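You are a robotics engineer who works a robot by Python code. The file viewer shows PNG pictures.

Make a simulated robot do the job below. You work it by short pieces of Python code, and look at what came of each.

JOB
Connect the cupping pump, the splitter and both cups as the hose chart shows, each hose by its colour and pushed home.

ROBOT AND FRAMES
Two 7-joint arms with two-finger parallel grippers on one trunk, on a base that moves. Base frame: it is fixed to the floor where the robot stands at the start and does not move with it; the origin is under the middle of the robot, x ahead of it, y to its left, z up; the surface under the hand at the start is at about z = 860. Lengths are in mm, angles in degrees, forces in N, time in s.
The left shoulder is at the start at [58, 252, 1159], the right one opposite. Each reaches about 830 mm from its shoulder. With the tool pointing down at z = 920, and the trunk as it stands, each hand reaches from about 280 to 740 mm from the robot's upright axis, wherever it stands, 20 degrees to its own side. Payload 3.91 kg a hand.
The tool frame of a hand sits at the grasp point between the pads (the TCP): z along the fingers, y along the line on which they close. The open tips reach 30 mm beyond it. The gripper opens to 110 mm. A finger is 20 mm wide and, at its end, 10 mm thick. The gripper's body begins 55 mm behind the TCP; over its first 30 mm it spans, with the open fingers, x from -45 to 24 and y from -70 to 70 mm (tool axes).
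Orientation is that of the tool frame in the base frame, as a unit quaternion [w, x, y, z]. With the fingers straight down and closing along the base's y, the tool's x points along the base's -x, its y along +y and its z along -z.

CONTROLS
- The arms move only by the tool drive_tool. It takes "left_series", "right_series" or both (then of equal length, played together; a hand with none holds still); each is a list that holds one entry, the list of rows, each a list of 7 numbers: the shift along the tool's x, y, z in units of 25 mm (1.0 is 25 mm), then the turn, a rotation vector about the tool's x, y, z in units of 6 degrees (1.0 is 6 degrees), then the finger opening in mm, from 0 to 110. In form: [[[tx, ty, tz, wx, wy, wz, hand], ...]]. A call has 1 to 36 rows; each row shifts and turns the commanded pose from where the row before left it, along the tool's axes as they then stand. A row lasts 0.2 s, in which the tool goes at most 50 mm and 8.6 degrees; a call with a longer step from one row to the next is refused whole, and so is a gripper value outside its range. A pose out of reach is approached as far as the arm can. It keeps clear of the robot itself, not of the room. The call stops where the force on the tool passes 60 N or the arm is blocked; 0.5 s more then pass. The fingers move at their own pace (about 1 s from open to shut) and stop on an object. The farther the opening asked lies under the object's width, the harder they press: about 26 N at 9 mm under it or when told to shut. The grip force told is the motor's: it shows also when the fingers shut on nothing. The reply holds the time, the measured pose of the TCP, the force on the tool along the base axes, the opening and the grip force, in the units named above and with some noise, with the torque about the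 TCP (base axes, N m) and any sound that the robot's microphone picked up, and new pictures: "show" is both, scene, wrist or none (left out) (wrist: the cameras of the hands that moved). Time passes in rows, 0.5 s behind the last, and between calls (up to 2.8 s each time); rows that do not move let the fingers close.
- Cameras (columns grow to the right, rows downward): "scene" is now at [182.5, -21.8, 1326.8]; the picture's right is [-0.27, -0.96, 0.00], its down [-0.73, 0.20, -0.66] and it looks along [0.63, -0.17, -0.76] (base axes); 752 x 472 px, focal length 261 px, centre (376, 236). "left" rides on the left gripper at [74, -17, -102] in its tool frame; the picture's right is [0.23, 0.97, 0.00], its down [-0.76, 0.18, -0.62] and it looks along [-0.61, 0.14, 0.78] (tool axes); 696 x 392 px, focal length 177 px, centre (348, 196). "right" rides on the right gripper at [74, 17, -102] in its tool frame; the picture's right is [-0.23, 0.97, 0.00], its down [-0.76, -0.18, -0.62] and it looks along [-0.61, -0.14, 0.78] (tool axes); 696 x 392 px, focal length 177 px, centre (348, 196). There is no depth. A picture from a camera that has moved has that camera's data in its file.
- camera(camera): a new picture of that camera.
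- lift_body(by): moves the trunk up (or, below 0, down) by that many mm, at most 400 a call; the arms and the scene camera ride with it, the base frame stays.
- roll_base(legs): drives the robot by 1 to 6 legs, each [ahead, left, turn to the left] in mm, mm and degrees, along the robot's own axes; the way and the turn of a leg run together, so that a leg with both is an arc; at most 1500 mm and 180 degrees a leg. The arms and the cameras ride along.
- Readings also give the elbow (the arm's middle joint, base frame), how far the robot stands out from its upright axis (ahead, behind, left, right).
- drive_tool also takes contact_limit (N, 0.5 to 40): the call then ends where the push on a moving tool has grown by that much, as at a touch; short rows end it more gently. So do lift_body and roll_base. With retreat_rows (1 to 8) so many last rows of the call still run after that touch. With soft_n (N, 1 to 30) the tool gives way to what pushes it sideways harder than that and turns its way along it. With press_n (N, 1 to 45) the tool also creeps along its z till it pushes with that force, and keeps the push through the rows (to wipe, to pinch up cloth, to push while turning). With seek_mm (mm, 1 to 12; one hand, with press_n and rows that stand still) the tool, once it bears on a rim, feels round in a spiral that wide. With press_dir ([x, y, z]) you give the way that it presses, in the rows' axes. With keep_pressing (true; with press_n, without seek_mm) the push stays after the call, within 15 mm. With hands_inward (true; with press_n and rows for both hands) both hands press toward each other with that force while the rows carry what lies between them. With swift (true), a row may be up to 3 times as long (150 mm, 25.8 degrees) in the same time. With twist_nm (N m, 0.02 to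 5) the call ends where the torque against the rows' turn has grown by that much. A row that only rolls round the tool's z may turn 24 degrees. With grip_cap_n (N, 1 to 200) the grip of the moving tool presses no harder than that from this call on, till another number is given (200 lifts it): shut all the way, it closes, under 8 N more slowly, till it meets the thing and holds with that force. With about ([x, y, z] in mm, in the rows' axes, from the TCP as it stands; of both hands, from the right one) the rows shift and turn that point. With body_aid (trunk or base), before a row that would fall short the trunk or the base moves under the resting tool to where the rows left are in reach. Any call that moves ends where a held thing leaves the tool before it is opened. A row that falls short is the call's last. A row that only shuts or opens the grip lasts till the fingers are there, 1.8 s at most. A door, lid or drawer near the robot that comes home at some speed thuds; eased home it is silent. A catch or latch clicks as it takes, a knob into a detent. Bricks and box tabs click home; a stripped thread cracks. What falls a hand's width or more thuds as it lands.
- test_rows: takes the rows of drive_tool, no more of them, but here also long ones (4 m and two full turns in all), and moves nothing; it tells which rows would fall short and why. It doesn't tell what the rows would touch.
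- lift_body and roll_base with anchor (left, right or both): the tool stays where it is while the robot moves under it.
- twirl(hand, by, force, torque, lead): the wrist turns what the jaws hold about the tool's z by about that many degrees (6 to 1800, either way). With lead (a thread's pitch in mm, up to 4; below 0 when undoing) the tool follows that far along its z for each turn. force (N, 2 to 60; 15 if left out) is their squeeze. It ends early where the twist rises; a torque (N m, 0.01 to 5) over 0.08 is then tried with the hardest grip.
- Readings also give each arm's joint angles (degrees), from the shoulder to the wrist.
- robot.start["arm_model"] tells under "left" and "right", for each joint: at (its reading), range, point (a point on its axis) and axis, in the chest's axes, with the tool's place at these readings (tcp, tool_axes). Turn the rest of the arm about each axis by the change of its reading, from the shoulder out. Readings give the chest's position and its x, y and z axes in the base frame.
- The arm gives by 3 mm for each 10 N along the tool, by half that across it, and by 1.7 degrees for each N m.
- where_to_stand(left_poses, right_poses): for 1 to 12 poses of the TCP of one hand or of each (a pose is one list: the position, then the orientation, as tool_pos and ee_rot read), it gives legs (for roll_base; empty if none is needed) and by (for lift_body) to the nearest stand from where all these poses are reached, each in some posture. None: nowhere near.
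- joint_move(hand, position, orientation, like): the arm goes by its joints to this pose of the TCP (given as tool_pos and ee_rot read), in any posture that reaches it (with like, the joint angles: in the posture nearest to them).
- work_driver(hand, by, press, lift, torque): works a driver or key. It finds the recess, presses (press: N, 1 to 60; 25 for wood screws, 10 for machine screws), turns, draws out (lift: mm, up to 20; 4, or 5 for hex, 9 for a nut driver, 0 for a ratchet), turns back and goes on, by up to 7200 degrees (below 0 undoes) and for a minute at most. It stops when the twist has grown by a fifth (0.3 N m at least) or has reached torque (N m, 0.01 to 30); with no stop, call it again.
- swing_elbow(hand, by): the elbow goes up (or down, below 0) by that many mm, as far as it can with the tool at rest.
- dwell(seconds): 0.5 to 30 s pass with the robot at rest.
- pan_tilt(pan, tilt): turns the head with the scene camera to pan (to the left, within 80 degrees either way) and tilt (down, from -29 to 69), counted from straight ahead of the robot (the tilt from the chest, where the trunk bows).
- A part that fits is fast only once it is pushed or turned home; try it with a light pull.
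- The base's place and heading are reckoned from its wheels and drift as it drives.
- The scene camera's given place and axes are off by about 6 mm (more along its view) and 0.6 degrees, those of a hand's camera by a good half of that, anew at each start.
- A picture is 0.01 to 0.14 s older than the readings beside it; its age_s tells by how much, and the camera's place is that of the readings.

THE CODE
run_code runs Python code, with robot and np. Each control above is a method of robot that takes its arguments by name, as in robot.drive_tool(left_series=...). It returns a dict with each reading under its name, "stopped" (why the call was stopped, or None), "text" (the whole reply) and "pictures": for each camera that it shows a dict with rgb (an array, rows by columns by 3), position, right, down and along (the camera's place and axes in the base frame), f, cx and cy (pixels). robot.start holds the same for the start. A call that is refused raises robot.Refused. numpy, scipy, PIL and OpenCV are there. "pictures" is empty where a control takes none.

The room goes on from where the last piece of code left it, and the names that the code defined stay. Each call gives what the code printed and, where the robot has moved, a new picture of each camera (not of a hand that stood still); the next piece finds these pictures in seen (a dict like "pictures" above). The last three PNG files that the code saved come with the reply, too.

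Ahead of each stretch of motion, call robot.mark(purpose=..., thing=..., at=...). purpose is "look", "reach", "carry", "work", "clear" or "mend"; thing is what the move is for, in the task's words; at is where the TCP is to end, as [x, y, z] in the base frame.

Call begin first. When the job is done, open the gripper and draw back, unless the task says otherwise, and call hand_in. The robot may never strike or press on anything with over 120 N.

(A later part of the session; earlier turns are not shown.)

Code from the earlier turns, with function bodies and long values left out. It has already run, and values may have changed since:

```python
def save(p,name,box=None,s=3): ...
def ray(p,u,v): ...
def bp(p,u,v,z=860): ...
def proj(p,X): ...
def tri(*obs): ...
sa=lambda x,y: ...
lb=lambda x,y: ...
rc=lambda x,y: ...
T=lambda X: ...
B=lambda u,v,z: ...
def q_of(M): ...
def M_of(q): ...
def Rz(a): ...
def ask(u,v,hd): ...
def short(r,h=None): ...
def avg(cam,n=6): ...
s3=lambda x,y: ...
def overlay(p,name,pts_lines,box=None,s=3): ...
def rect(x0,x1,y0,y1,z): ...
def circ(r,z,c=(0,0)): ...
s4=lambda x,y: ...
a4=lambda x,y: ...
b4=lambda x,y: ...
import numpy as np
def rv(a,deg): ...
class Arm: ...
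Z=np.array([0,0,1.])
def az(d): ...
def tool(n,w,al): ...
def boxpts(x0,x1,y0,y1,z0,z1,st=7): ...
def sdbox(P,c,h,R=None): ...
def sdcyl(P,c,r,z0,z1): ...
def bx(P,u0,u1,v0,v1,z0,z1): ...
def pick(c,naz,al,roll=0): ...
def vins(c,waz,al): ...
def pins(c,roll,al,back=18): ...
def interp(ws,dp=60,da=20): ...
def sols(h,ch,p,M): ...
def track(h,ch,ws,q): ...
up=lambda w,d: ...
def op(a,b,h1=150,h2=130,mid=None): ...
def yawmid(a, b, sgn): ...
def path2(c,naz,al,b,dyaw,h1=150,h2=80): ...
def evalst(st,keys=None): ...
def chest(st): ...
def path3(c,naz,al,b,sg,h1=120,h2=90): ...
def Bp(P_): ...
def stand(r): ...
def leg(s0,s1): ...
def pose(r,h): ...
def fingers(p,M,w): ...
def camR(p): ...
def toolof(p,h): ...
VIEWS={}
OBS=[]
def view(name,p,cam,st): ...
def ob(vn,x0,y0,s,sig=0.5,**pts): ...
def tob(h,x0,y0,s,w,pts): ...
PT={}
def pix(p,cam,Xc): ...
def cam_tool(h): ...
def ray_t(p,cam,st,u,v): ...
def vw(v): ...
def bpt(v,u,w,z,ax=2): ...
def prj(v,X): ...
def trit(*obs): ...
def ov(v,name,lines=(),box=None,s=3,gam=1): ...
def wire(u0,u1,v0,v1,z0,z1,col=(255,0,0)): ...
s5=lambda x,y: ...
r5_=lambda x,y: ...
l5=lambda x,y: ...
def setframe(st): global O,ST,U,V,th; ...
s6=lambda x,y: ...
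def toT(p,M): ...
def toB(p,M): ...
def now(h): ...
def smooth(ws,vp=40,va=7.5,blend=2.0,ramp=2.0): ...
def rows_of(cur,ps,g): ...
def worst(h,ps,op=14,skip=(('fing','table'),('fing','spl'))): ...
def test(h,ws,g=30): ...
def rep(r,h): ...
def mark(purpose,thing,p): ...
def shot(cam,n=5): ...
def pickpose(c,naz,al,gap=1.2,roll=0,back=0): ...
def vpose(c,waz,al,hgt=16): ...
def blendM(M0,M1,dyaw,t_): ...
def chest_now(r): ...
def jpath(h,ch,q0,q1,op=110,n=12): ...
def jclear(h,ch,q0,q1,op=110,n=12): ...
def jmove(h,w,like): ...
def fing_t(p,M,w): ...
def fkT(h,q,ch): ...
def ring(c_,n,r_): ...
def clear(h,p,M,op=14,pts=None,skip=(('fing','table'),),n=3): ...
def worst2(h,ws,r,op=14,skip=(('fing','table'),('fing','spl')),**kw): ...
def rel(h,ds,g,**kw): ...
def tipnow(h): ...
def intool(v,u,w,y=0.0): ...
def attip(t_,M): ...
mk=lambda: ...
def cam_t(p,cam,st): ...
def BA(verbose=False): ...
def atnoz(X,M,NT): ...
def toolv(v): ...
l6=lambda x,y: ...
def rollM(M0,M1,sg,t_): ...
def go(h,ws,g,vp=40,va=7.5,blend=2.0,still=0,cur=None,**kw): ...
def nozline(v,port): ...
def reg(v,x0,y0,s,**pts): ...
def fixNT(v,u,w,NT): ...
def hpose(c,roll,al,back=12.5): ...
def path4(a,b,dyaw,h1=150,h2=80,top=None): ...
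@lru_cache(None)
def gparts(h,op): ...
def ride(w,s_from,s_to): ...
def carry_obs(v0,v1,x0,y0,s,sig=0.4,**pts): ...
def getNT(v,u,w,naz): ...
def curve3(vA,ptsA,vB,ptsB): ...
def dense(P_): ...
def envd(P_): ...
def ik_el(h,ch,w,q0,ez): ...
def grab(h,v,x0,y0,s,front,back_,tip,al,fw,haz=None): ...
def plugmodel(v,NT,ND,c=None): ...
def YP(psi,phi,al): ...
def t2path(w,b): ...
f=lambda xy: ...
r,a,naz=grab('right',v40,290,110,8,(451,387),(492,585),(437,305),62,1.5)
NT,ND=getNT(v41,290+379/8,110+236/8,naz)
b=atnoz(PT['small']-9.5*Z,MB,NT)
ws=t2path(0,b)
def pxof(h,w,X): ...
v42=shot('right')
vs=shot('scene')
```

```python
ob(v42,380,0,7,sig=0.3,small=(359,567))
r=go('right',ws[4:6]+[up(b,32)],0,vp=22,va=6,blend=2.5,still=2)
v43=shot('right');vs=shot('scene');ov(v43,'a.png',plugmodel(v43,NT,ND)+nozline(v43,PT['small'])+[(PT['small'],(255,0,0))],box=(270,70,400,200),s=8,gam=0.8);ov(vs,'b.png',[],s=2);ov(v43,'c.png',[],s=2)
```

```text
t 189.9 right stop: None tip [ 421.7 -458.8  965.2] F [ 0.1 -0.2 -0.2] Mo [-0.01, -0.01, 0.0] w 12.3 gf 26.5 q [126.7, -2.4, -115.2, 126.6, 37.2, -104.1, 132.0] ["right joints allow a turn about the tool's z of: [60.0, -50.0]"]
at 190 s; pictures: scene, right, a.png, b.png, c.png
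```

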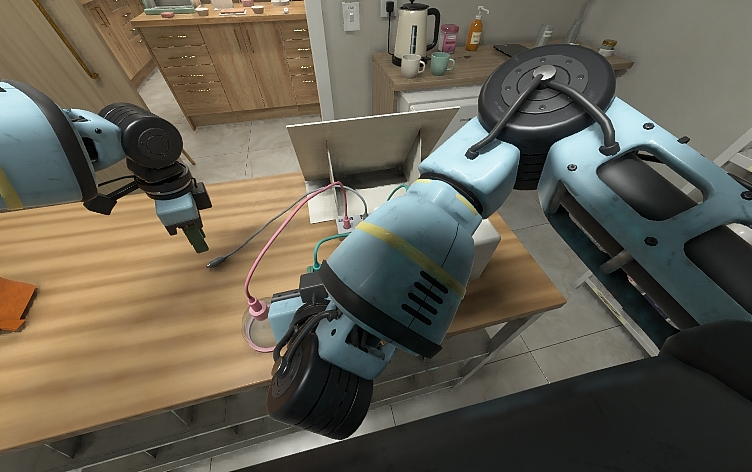

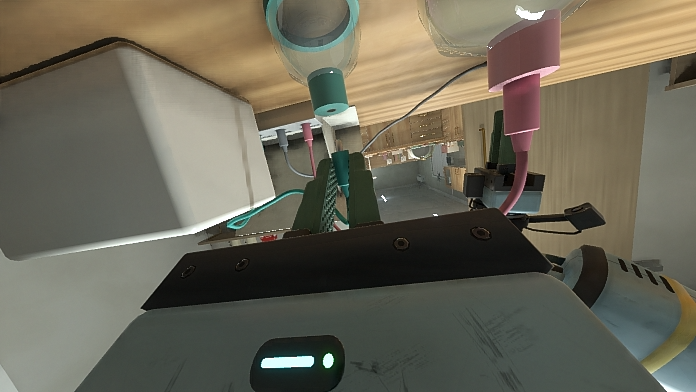

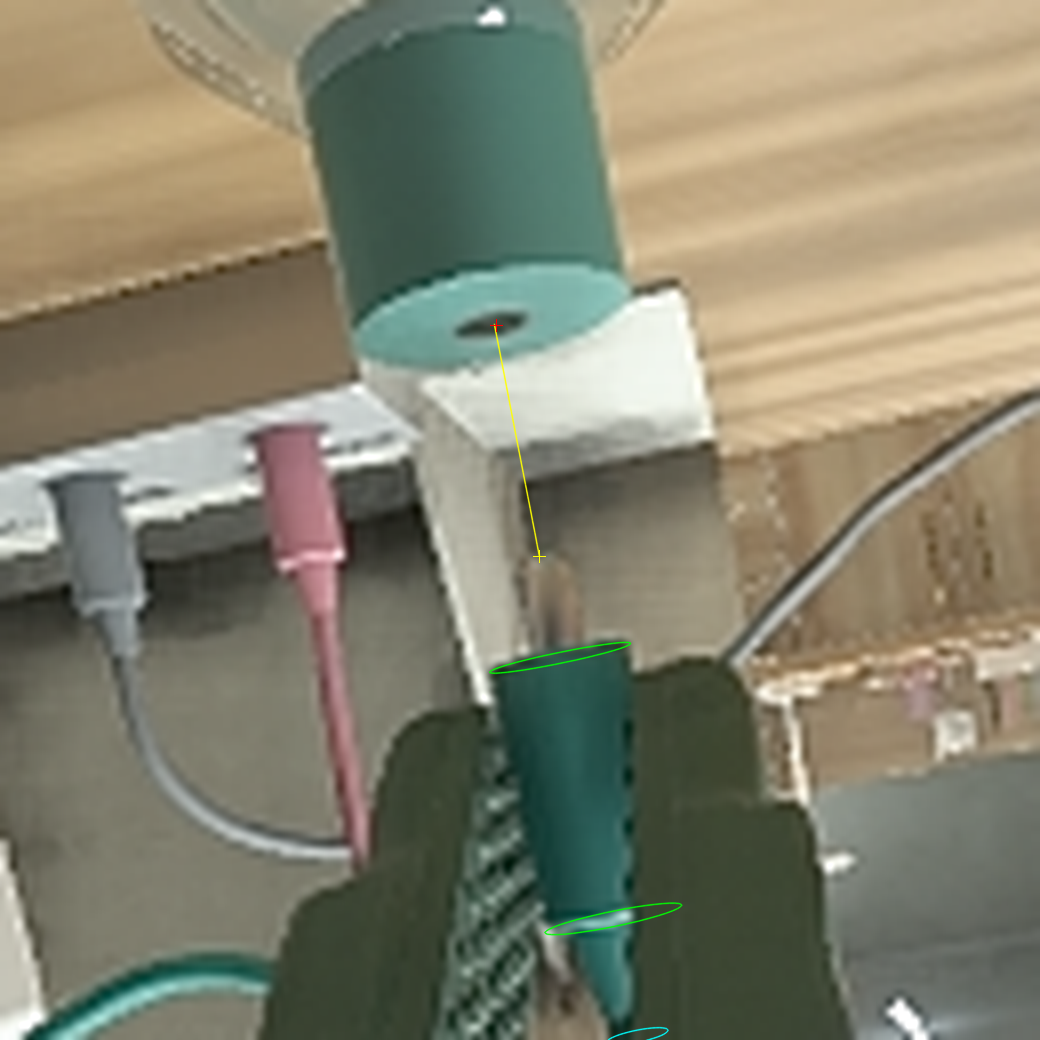

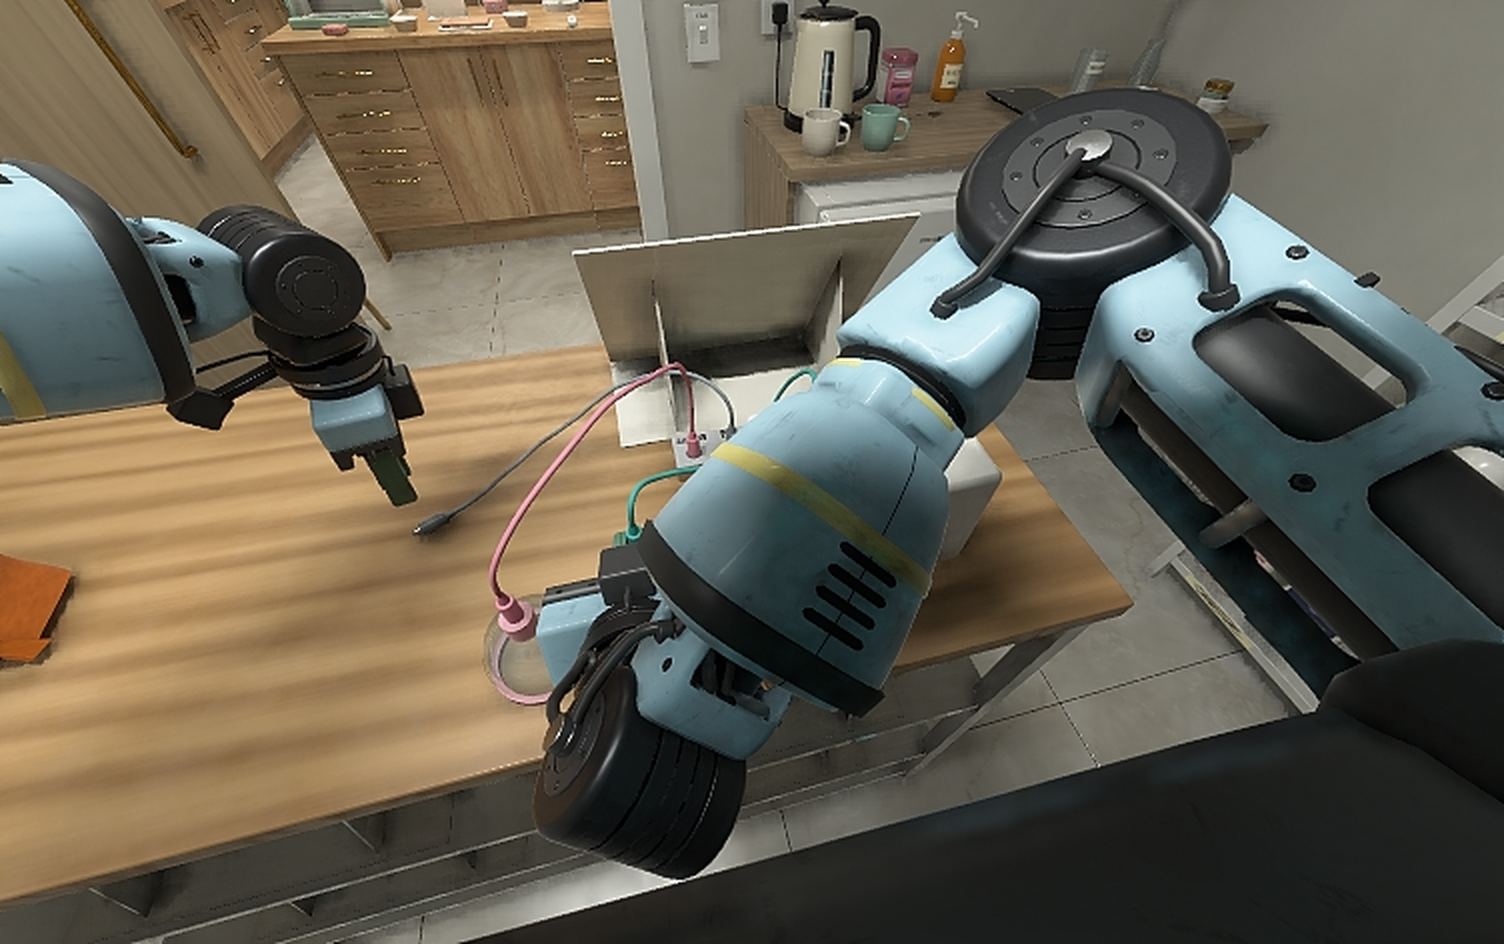

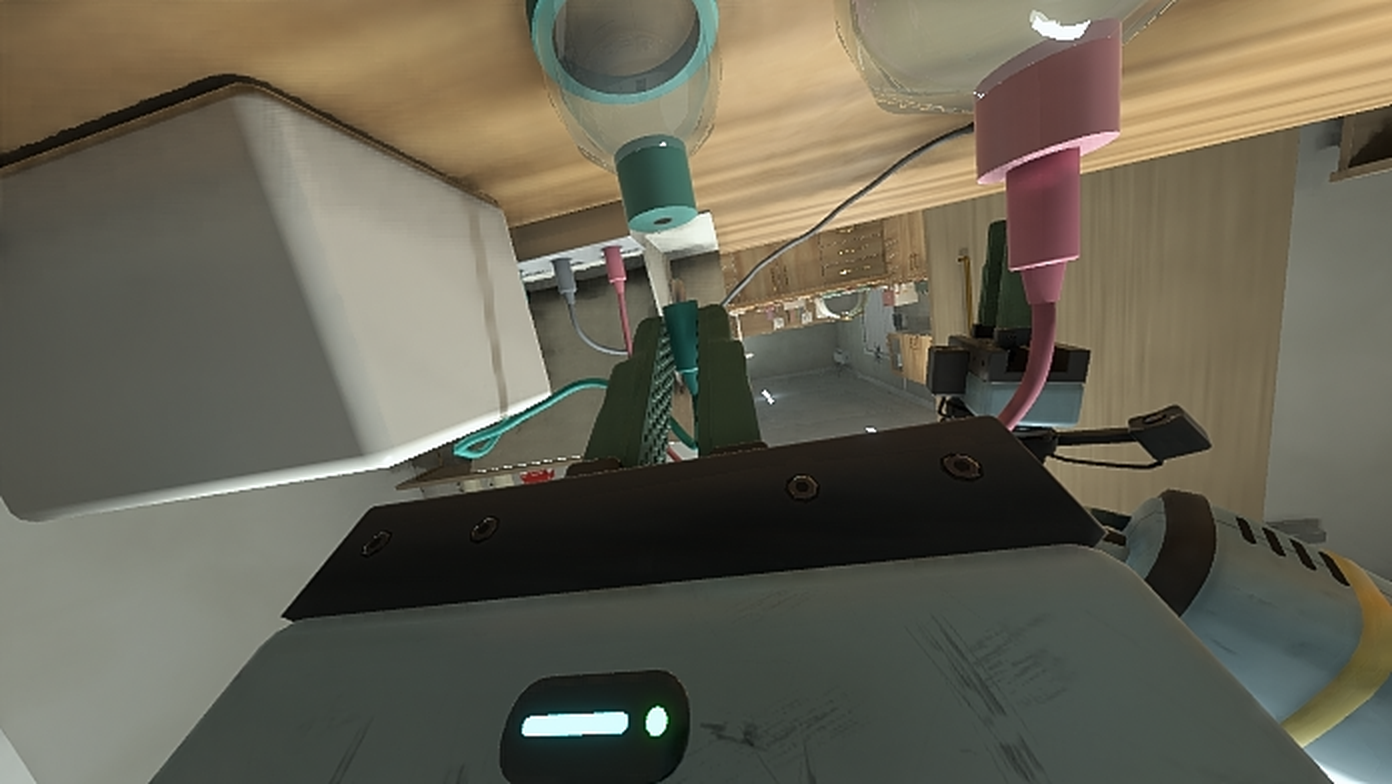

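```python
ob(v43,270,70,8,sig=0.25,small=(491,323))
NT=fixNT(v43,270+542/8,70+557/8,NT)
BA()
c=toolv(v43);print(NT,c[0]+c[1]@NT,PT['small'],c[1]@ND)
vl=shot('left');ov(vl,'a.png',[(PT['small'],(255,0,0)),(c[0]+c[1]@NT,(255,255,0))],s=2)
ov(v43,'b.png',plugmodel(v43,NT,ND)+nozline(v43,PT['small'])+[(ring(PT['small']-0.7*Z,Z,13),(255,0,0))],box=(270,70,400,200),s=8,gam=0.8)
```

```text
cost 98.2 n 297 FING [ 1.13 30.31] TZ [860.15] {'scene': [-1.87, -4.63, -6.59, 0.42, 0.4, 0.16], 'left': [0.09, 0.52, 6.8, -0.06, -0.53, 0.1], 'right': [4.57, -0.22, 8.36, -0.27, -0.16, -0.23]} {'L0': {'t00': [-0.8, 0.4]}, 'S4': {'s2': [0.1, -1.2], 's4': [-0.8, -0.7]}, 'R4': {'t10': [-0.8, 0.7]}}
[19.77  0.42 38.06] [ 425.57 -458.82  944.79] [ 425.63 -458.32  923.3 ] [ 0.    0.01 -1.  ]
at 190 s; pictures: a.png, b.png
```

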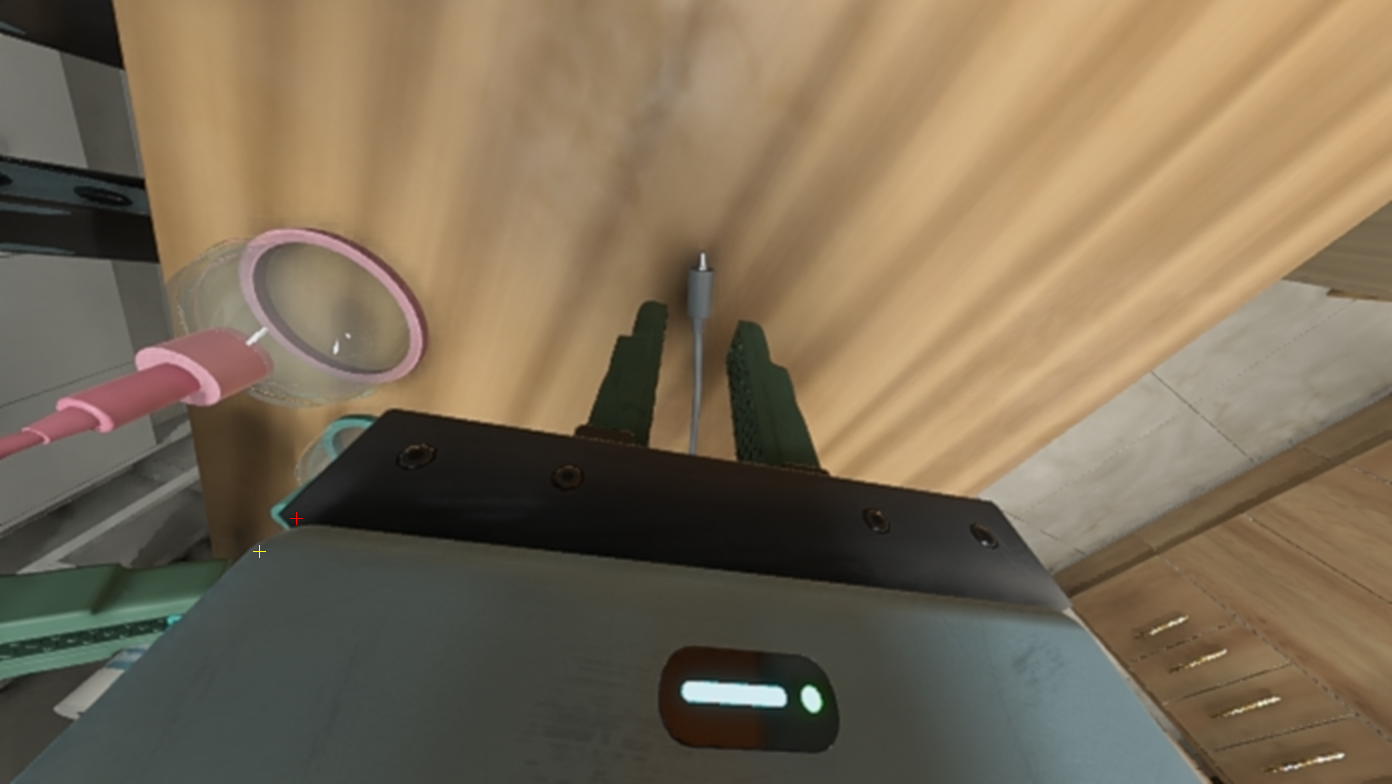

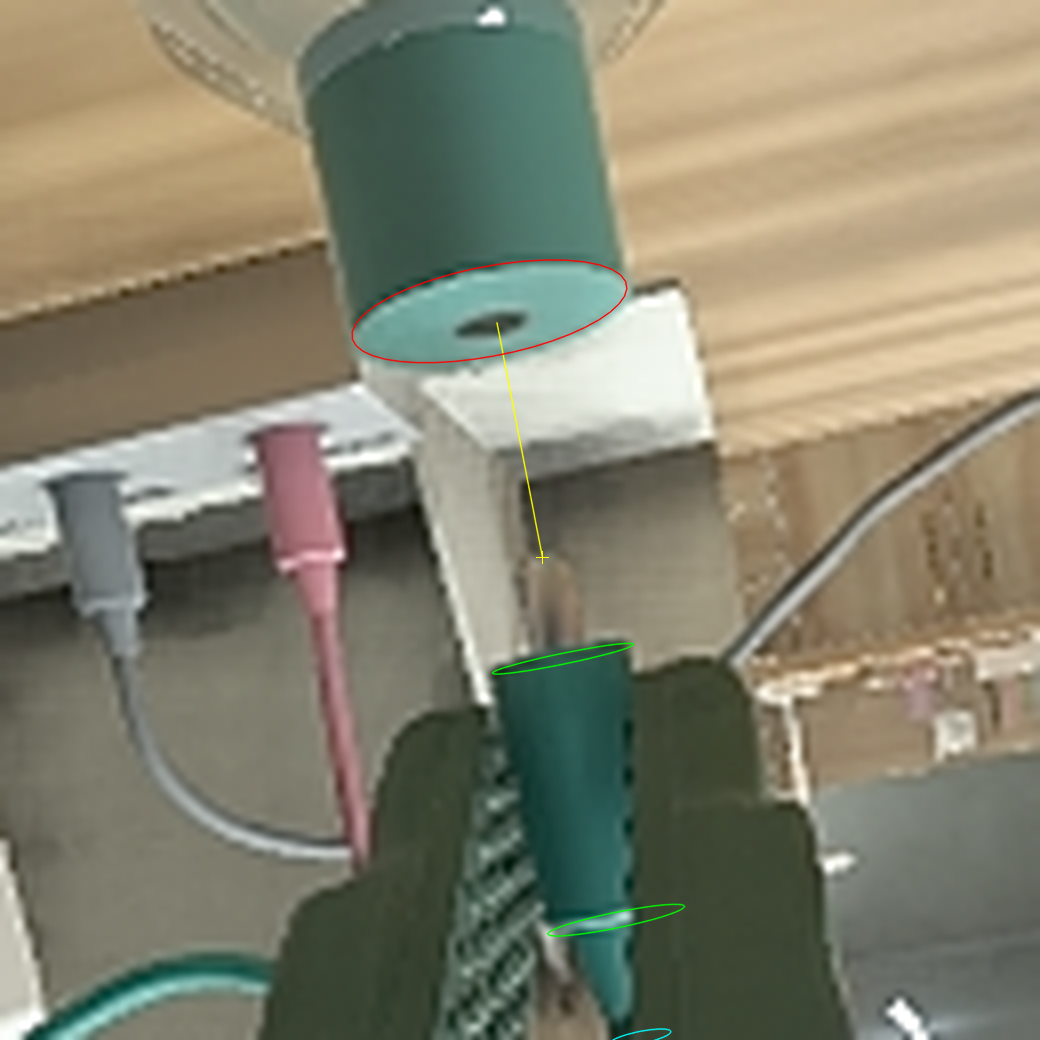

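```python
d=PT['small']+3*Z-(c[0]+c[1]@NT);print(d)
r=rel('right',[d*f_ for f_ in(0.3,0.35,0.25,0.1,0,0)],0)
v44=shot('right');c=toolv(v44);print(c[0]+c[1]@NT-PT['small'])
ov(v44,'b.png',plugmodel(v44,NT,ND)+nozline(v44,PT['small'])+[(PT['small'],(255,0,0))],box=(300,100,380,180),s=12,gam=0.8)
```

```text
[  0.05   0.49 -18.49]
t 191.2 right stop: None tip [ 422.1 -458.5  947.9] F [-0.1 -0.2  0. ] Mo [0.01, -0.04, 0.01] w 12.3 gf 25.9 q [124.4, -3.1, -117.4, 125.5, 34.8, -104.1, 133.0] ["right joints allow a turn about the tool's z of: [60.0, -50.0]"]
[-0.73 -0.99  2.66]
at 191 s; pictures: scene, right, b.png
```

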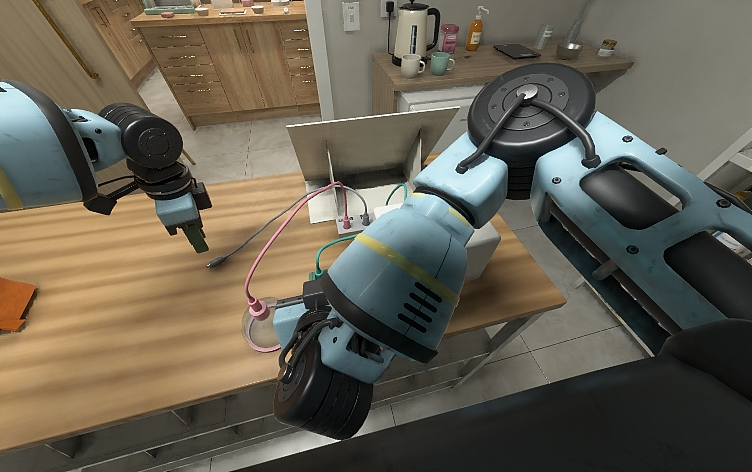

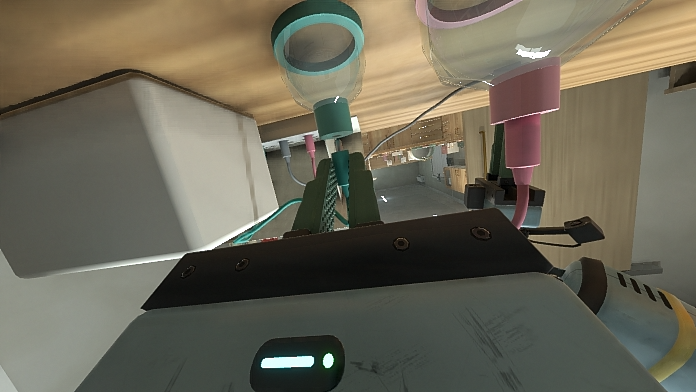

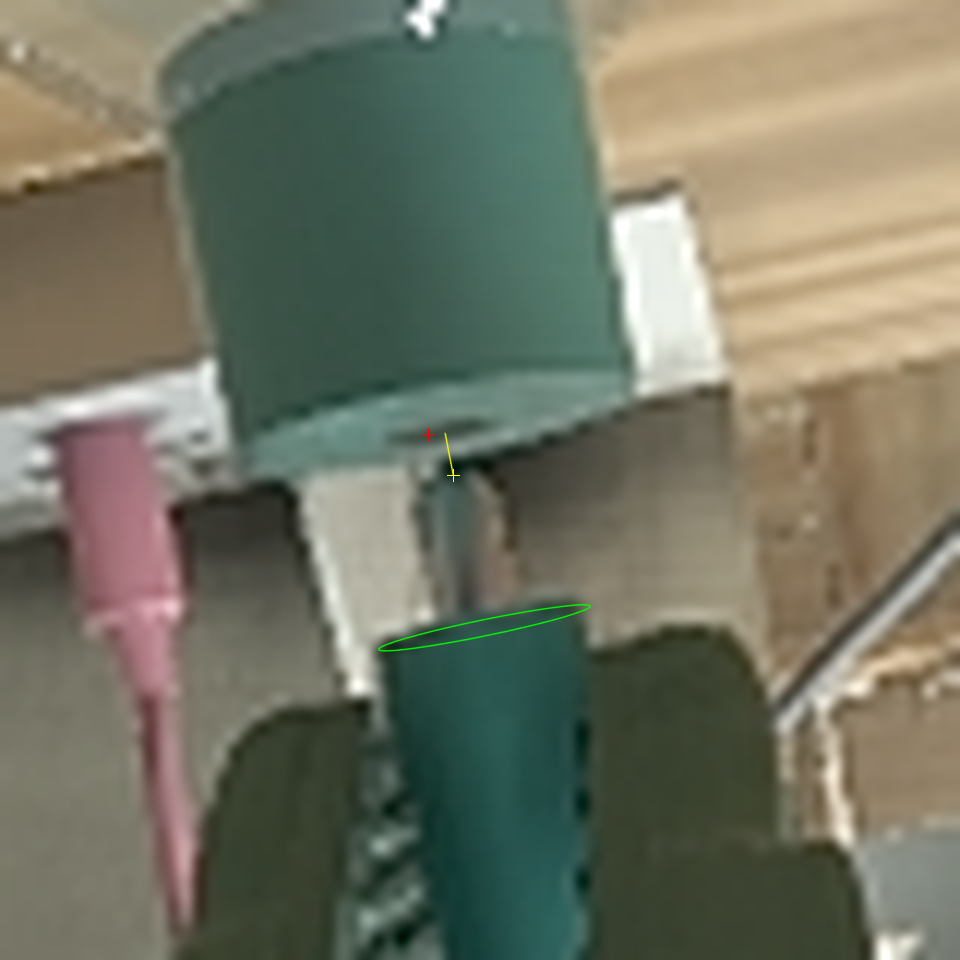

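```python
reg(v44,300,100,12,small=(438,432));c=toolv(v44);e=c[0]+c[1]@NT-PT['small'];print(e)
mark('work',"teal hose's plug into the small cup",b[0])
tot=e[2]+9.7+4.8;n_=int(round(tot/1.2))
r=rel('right',[(-e[0]*0.5,-e[1],-tot/n_)]+[(0,0,-tot/n_)]*(n_-1)+[(0,0,0)]*2,0,contact_limit=15)
print([l for l in r['text'].split('\n') if 'heard' in l])
v45=shot('right');c=toolv(v45);print(c[0]+c[1]@NT-PT['small'])
ov(v45,'b.png',[],box=(290,100,400,210),s=9,gam=0.8)
```

```text
reg [0.18 0.58 0.02] [-0.3  0.1]
[-0.65 -0.38  2.68]
t 194.6 right stop: None tip [ 422.9 -458.5  935.1] F [ 2.4  1.2 13. ] Mo [0.07, 0.27, -0.05] w 12.3 gf 26.3 q [123.4, -4.1, -119.5, 124.8, 33.1, -104.4, 134.7] ["right joints allow a turn about the tool's z of: [130.0, -40.0]", 'heard: snap']
['heard: snap']
[-0.08 -0.33 -9.76]
at 195 s; pictures: scene, right, b.png
```

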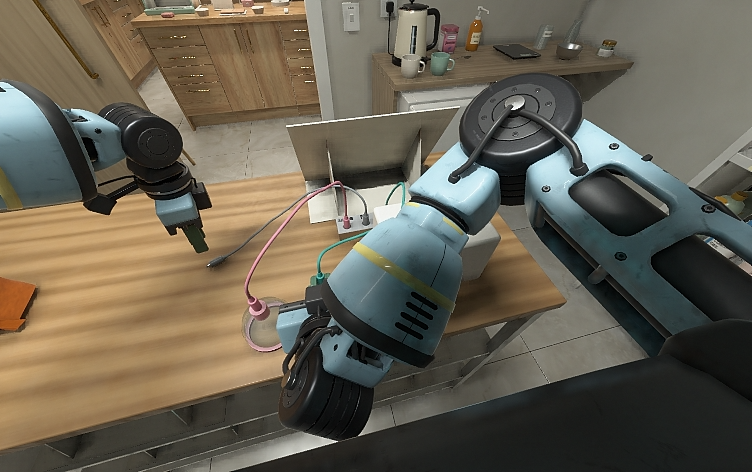

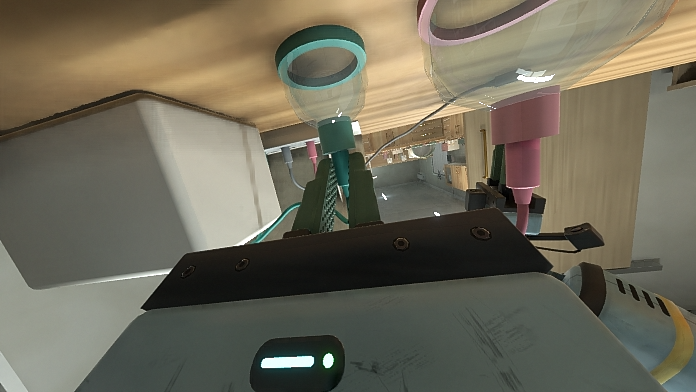

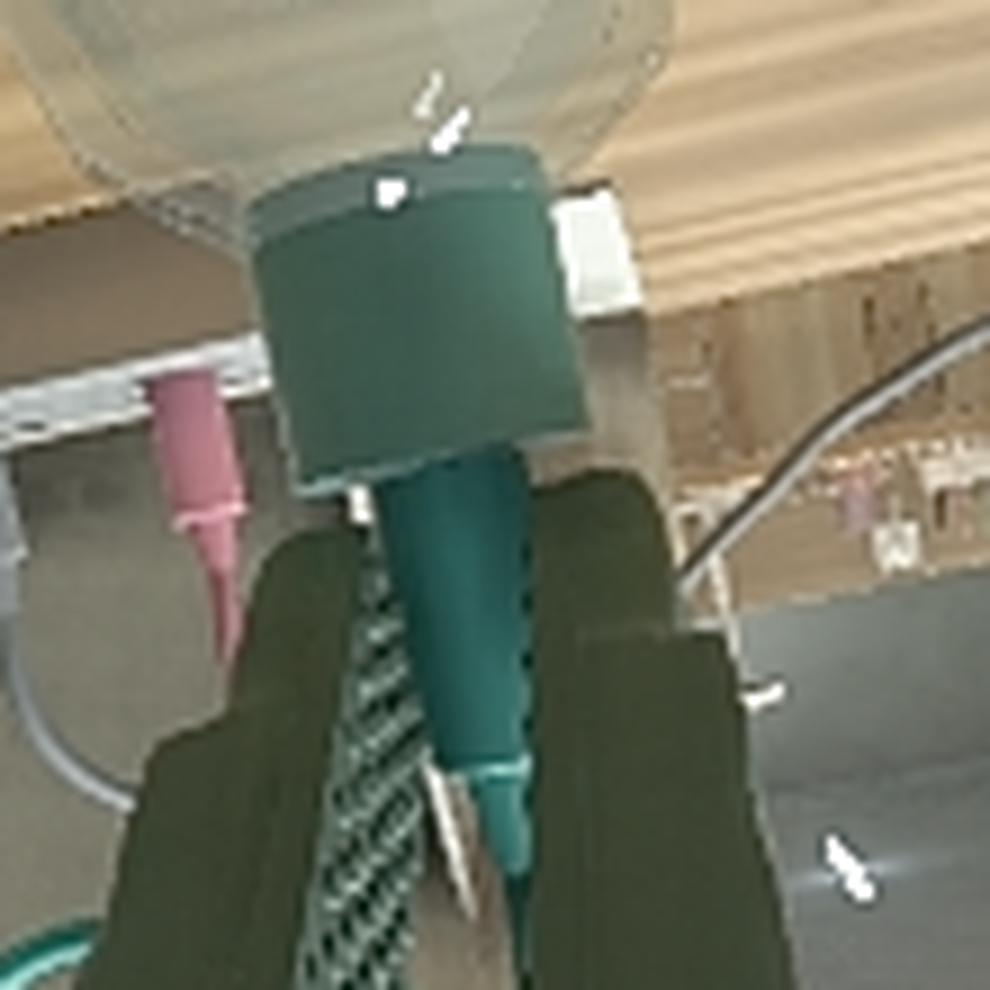

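```python
r=rel('right',[(0,0,2),(0,0,2),(0,0,1.3),(0,0,0.8),(0,0,0),(0,0,0),(0,0,0)],0)
v46=shot('right');c=toolv(v46);print(c[0]+c[1]@NT-PT['small'])
ov(v46,'b.png',[],box=(250,10,420,210),s=5,gam=0.8);ov(v45,'a.png',[],box=(250,10,420,210),s=5,gam=0.8)
```

```text
t 196.1 right stop: None tip [ 422.3 -457.4  936.1] F [ 0.7  0.6 -0.2] Mo [-0.04, 0.03, 0.02] w 12.3 gf 26.5 q [123.6, -3.6, -119.0, 124.9, 33.7, -103.7, 134.1] ["right joints allow a turn about the tool's z of: [130.0, -40.0]"]
[ 0.39  0.37 -8.2 ]
at 196 s; pictures: scene, b.png, a.png
```

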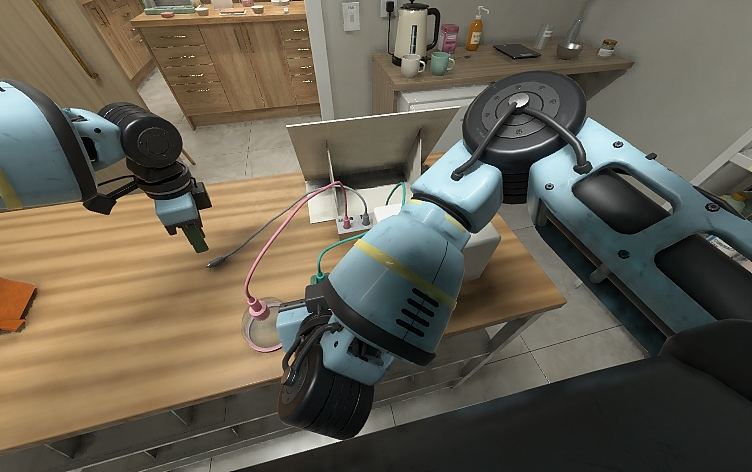

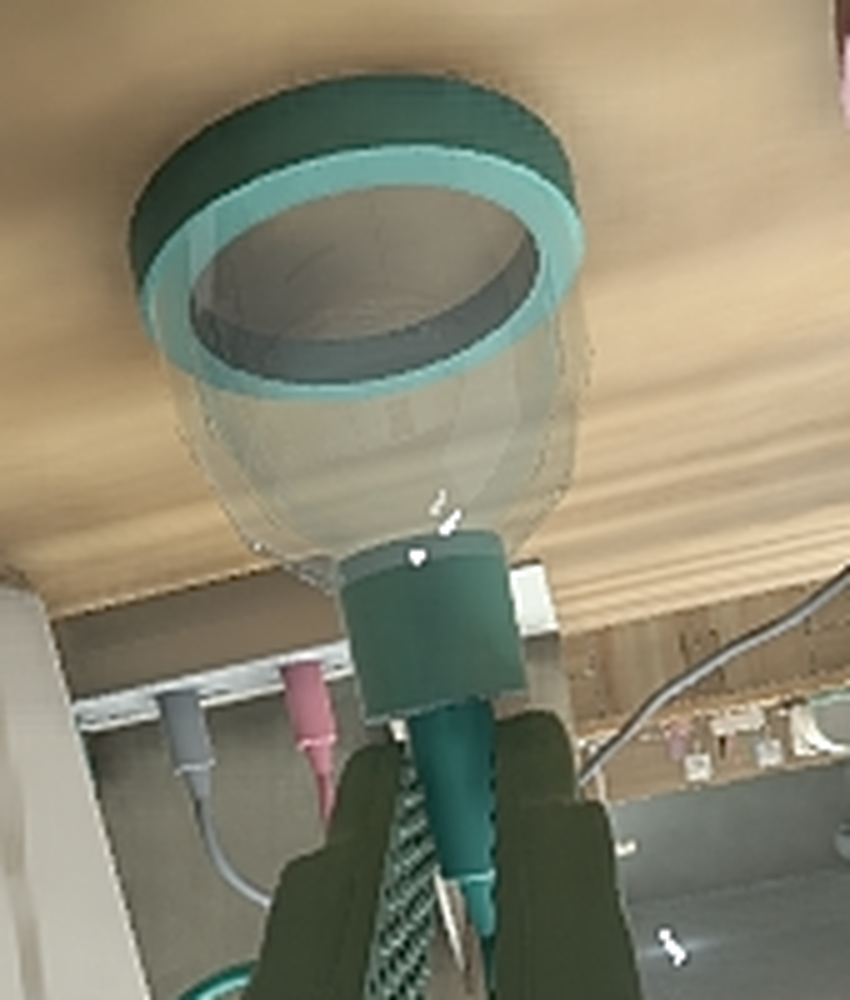

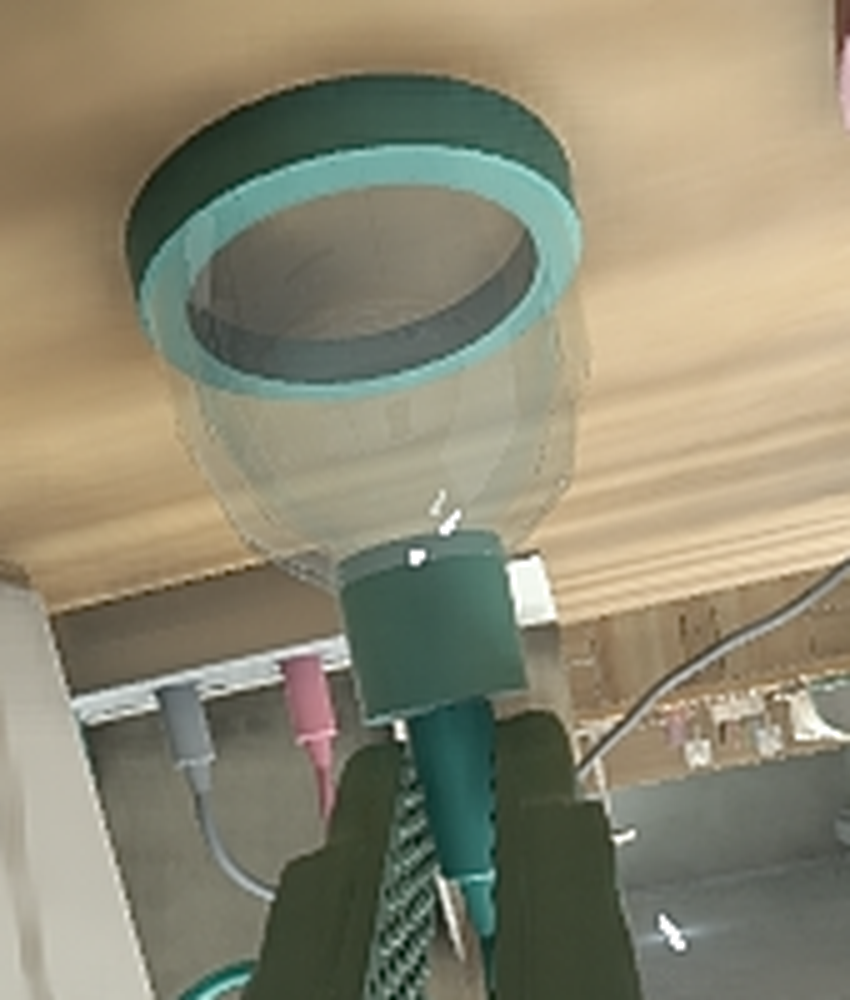

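```python
r=rel('right',[(0,0,1),(0,0,0.9),(0,0,0),(0,0,0),(0,0,0)],0)
v47=shot('right');c=toolv(v47);print(c[0]+c[1]@NT-PT['small'])
ov(v47,'b.png',[],box=(250,10,420,210),s=5,gam=0.8)
```

```text
t 197.2 right stop: None tip [ 422.  -457.2  936.7] F [-0.3  0.5 -0.1] Mo [0.02, -0.01, 0.0] w 12.3 gf 26.5 q [123.7, -3.5, -118.7, 125.0, 34.0, -103.7, 133.9] ["right joints allow a turn about the tool's z of: [70.0, -40.0]"]
[-3.12 -0.35 -7.53]
at 197 s; pictures: scene, b.png
```

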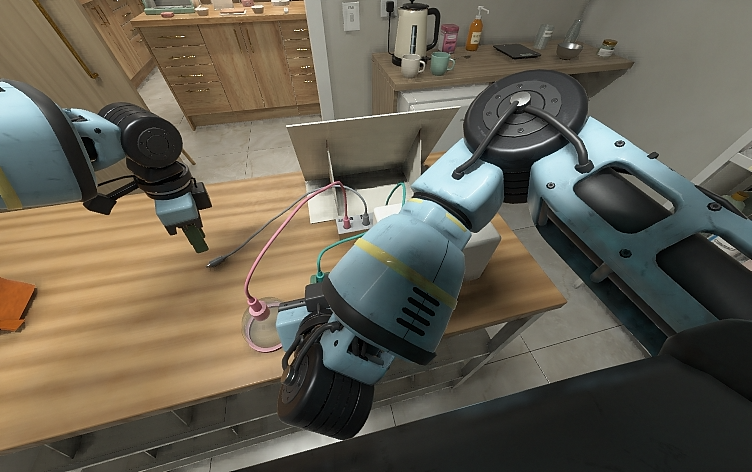

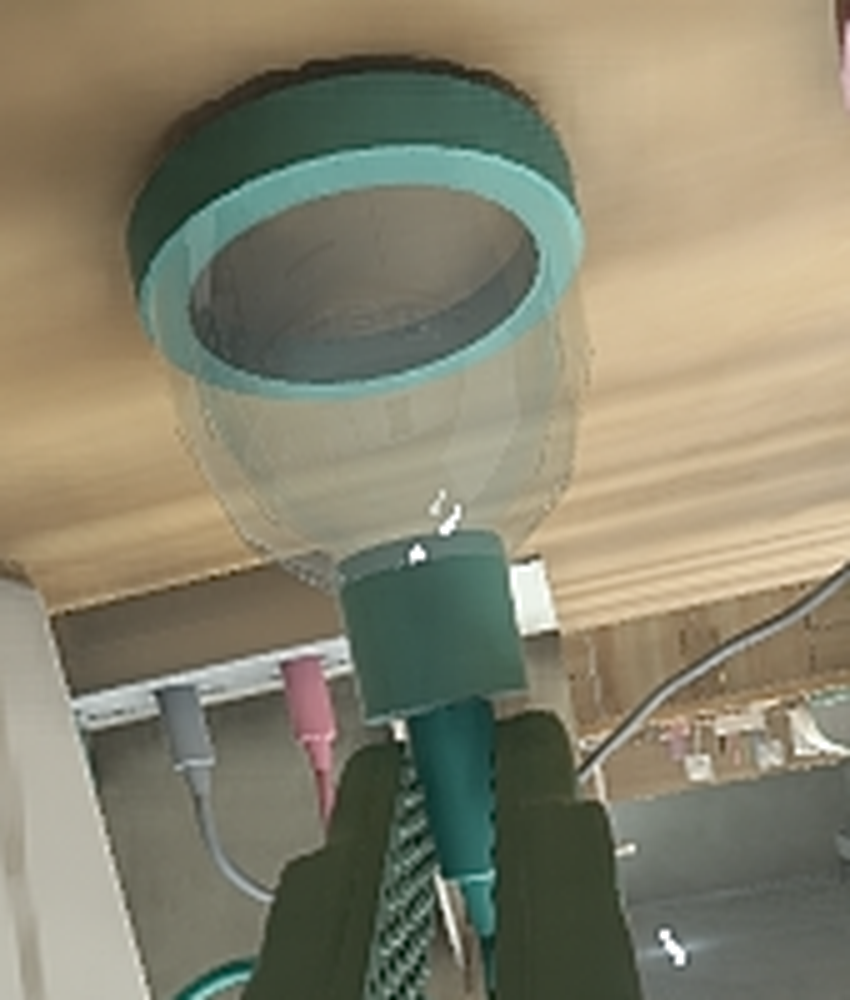

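```python
r=rel('right',[(0,0,-1.3),(0,0,-1.1),(0,0,0),(0,0,0)],0)
mark('clear',"teal hose's plug in the small cup",now('right')[0]-60*now('right')[1][:,2])
r=rel('right',[(0,0,0)]*4,[12,16,20,24])
v48=shot('right');vl=shot('left');vs=shot('scene')
ov(v48,'b.png',[],box=(250,10,420,210),s=5,gam=0.8);ov(v48,'a.png',[],s=2,gam=0.8)
```

```text
t 198.1 right stop: None tip [ 421.6 -458.5  936.4] F [0.1 0.7 0.4] Mo [0.0, 0.05, 0.03] w 12.3 gf 26.4 q [123.5, -3.5, -119.0, 124.9, 33.7, -103.8, 134.0] ["right joints allow a turn about the tool's z of: [130.0, -40.0]"]
t 199.5 right stop: None tip [ 421.8 -458.6  936.4] F [ 0.2  0.1 -0.3] Mo [0.01, 0.05, 0.01] w 24.5 gf 0.1 q [123.5, -3.6, -119.0, 124.9, 33.7, -103.8, 134.1] ["right joints allow a turn about the tool's z of: [130.0, -40.0]"]
at 200 s; pictures: scene, right, b.png, a.png
```

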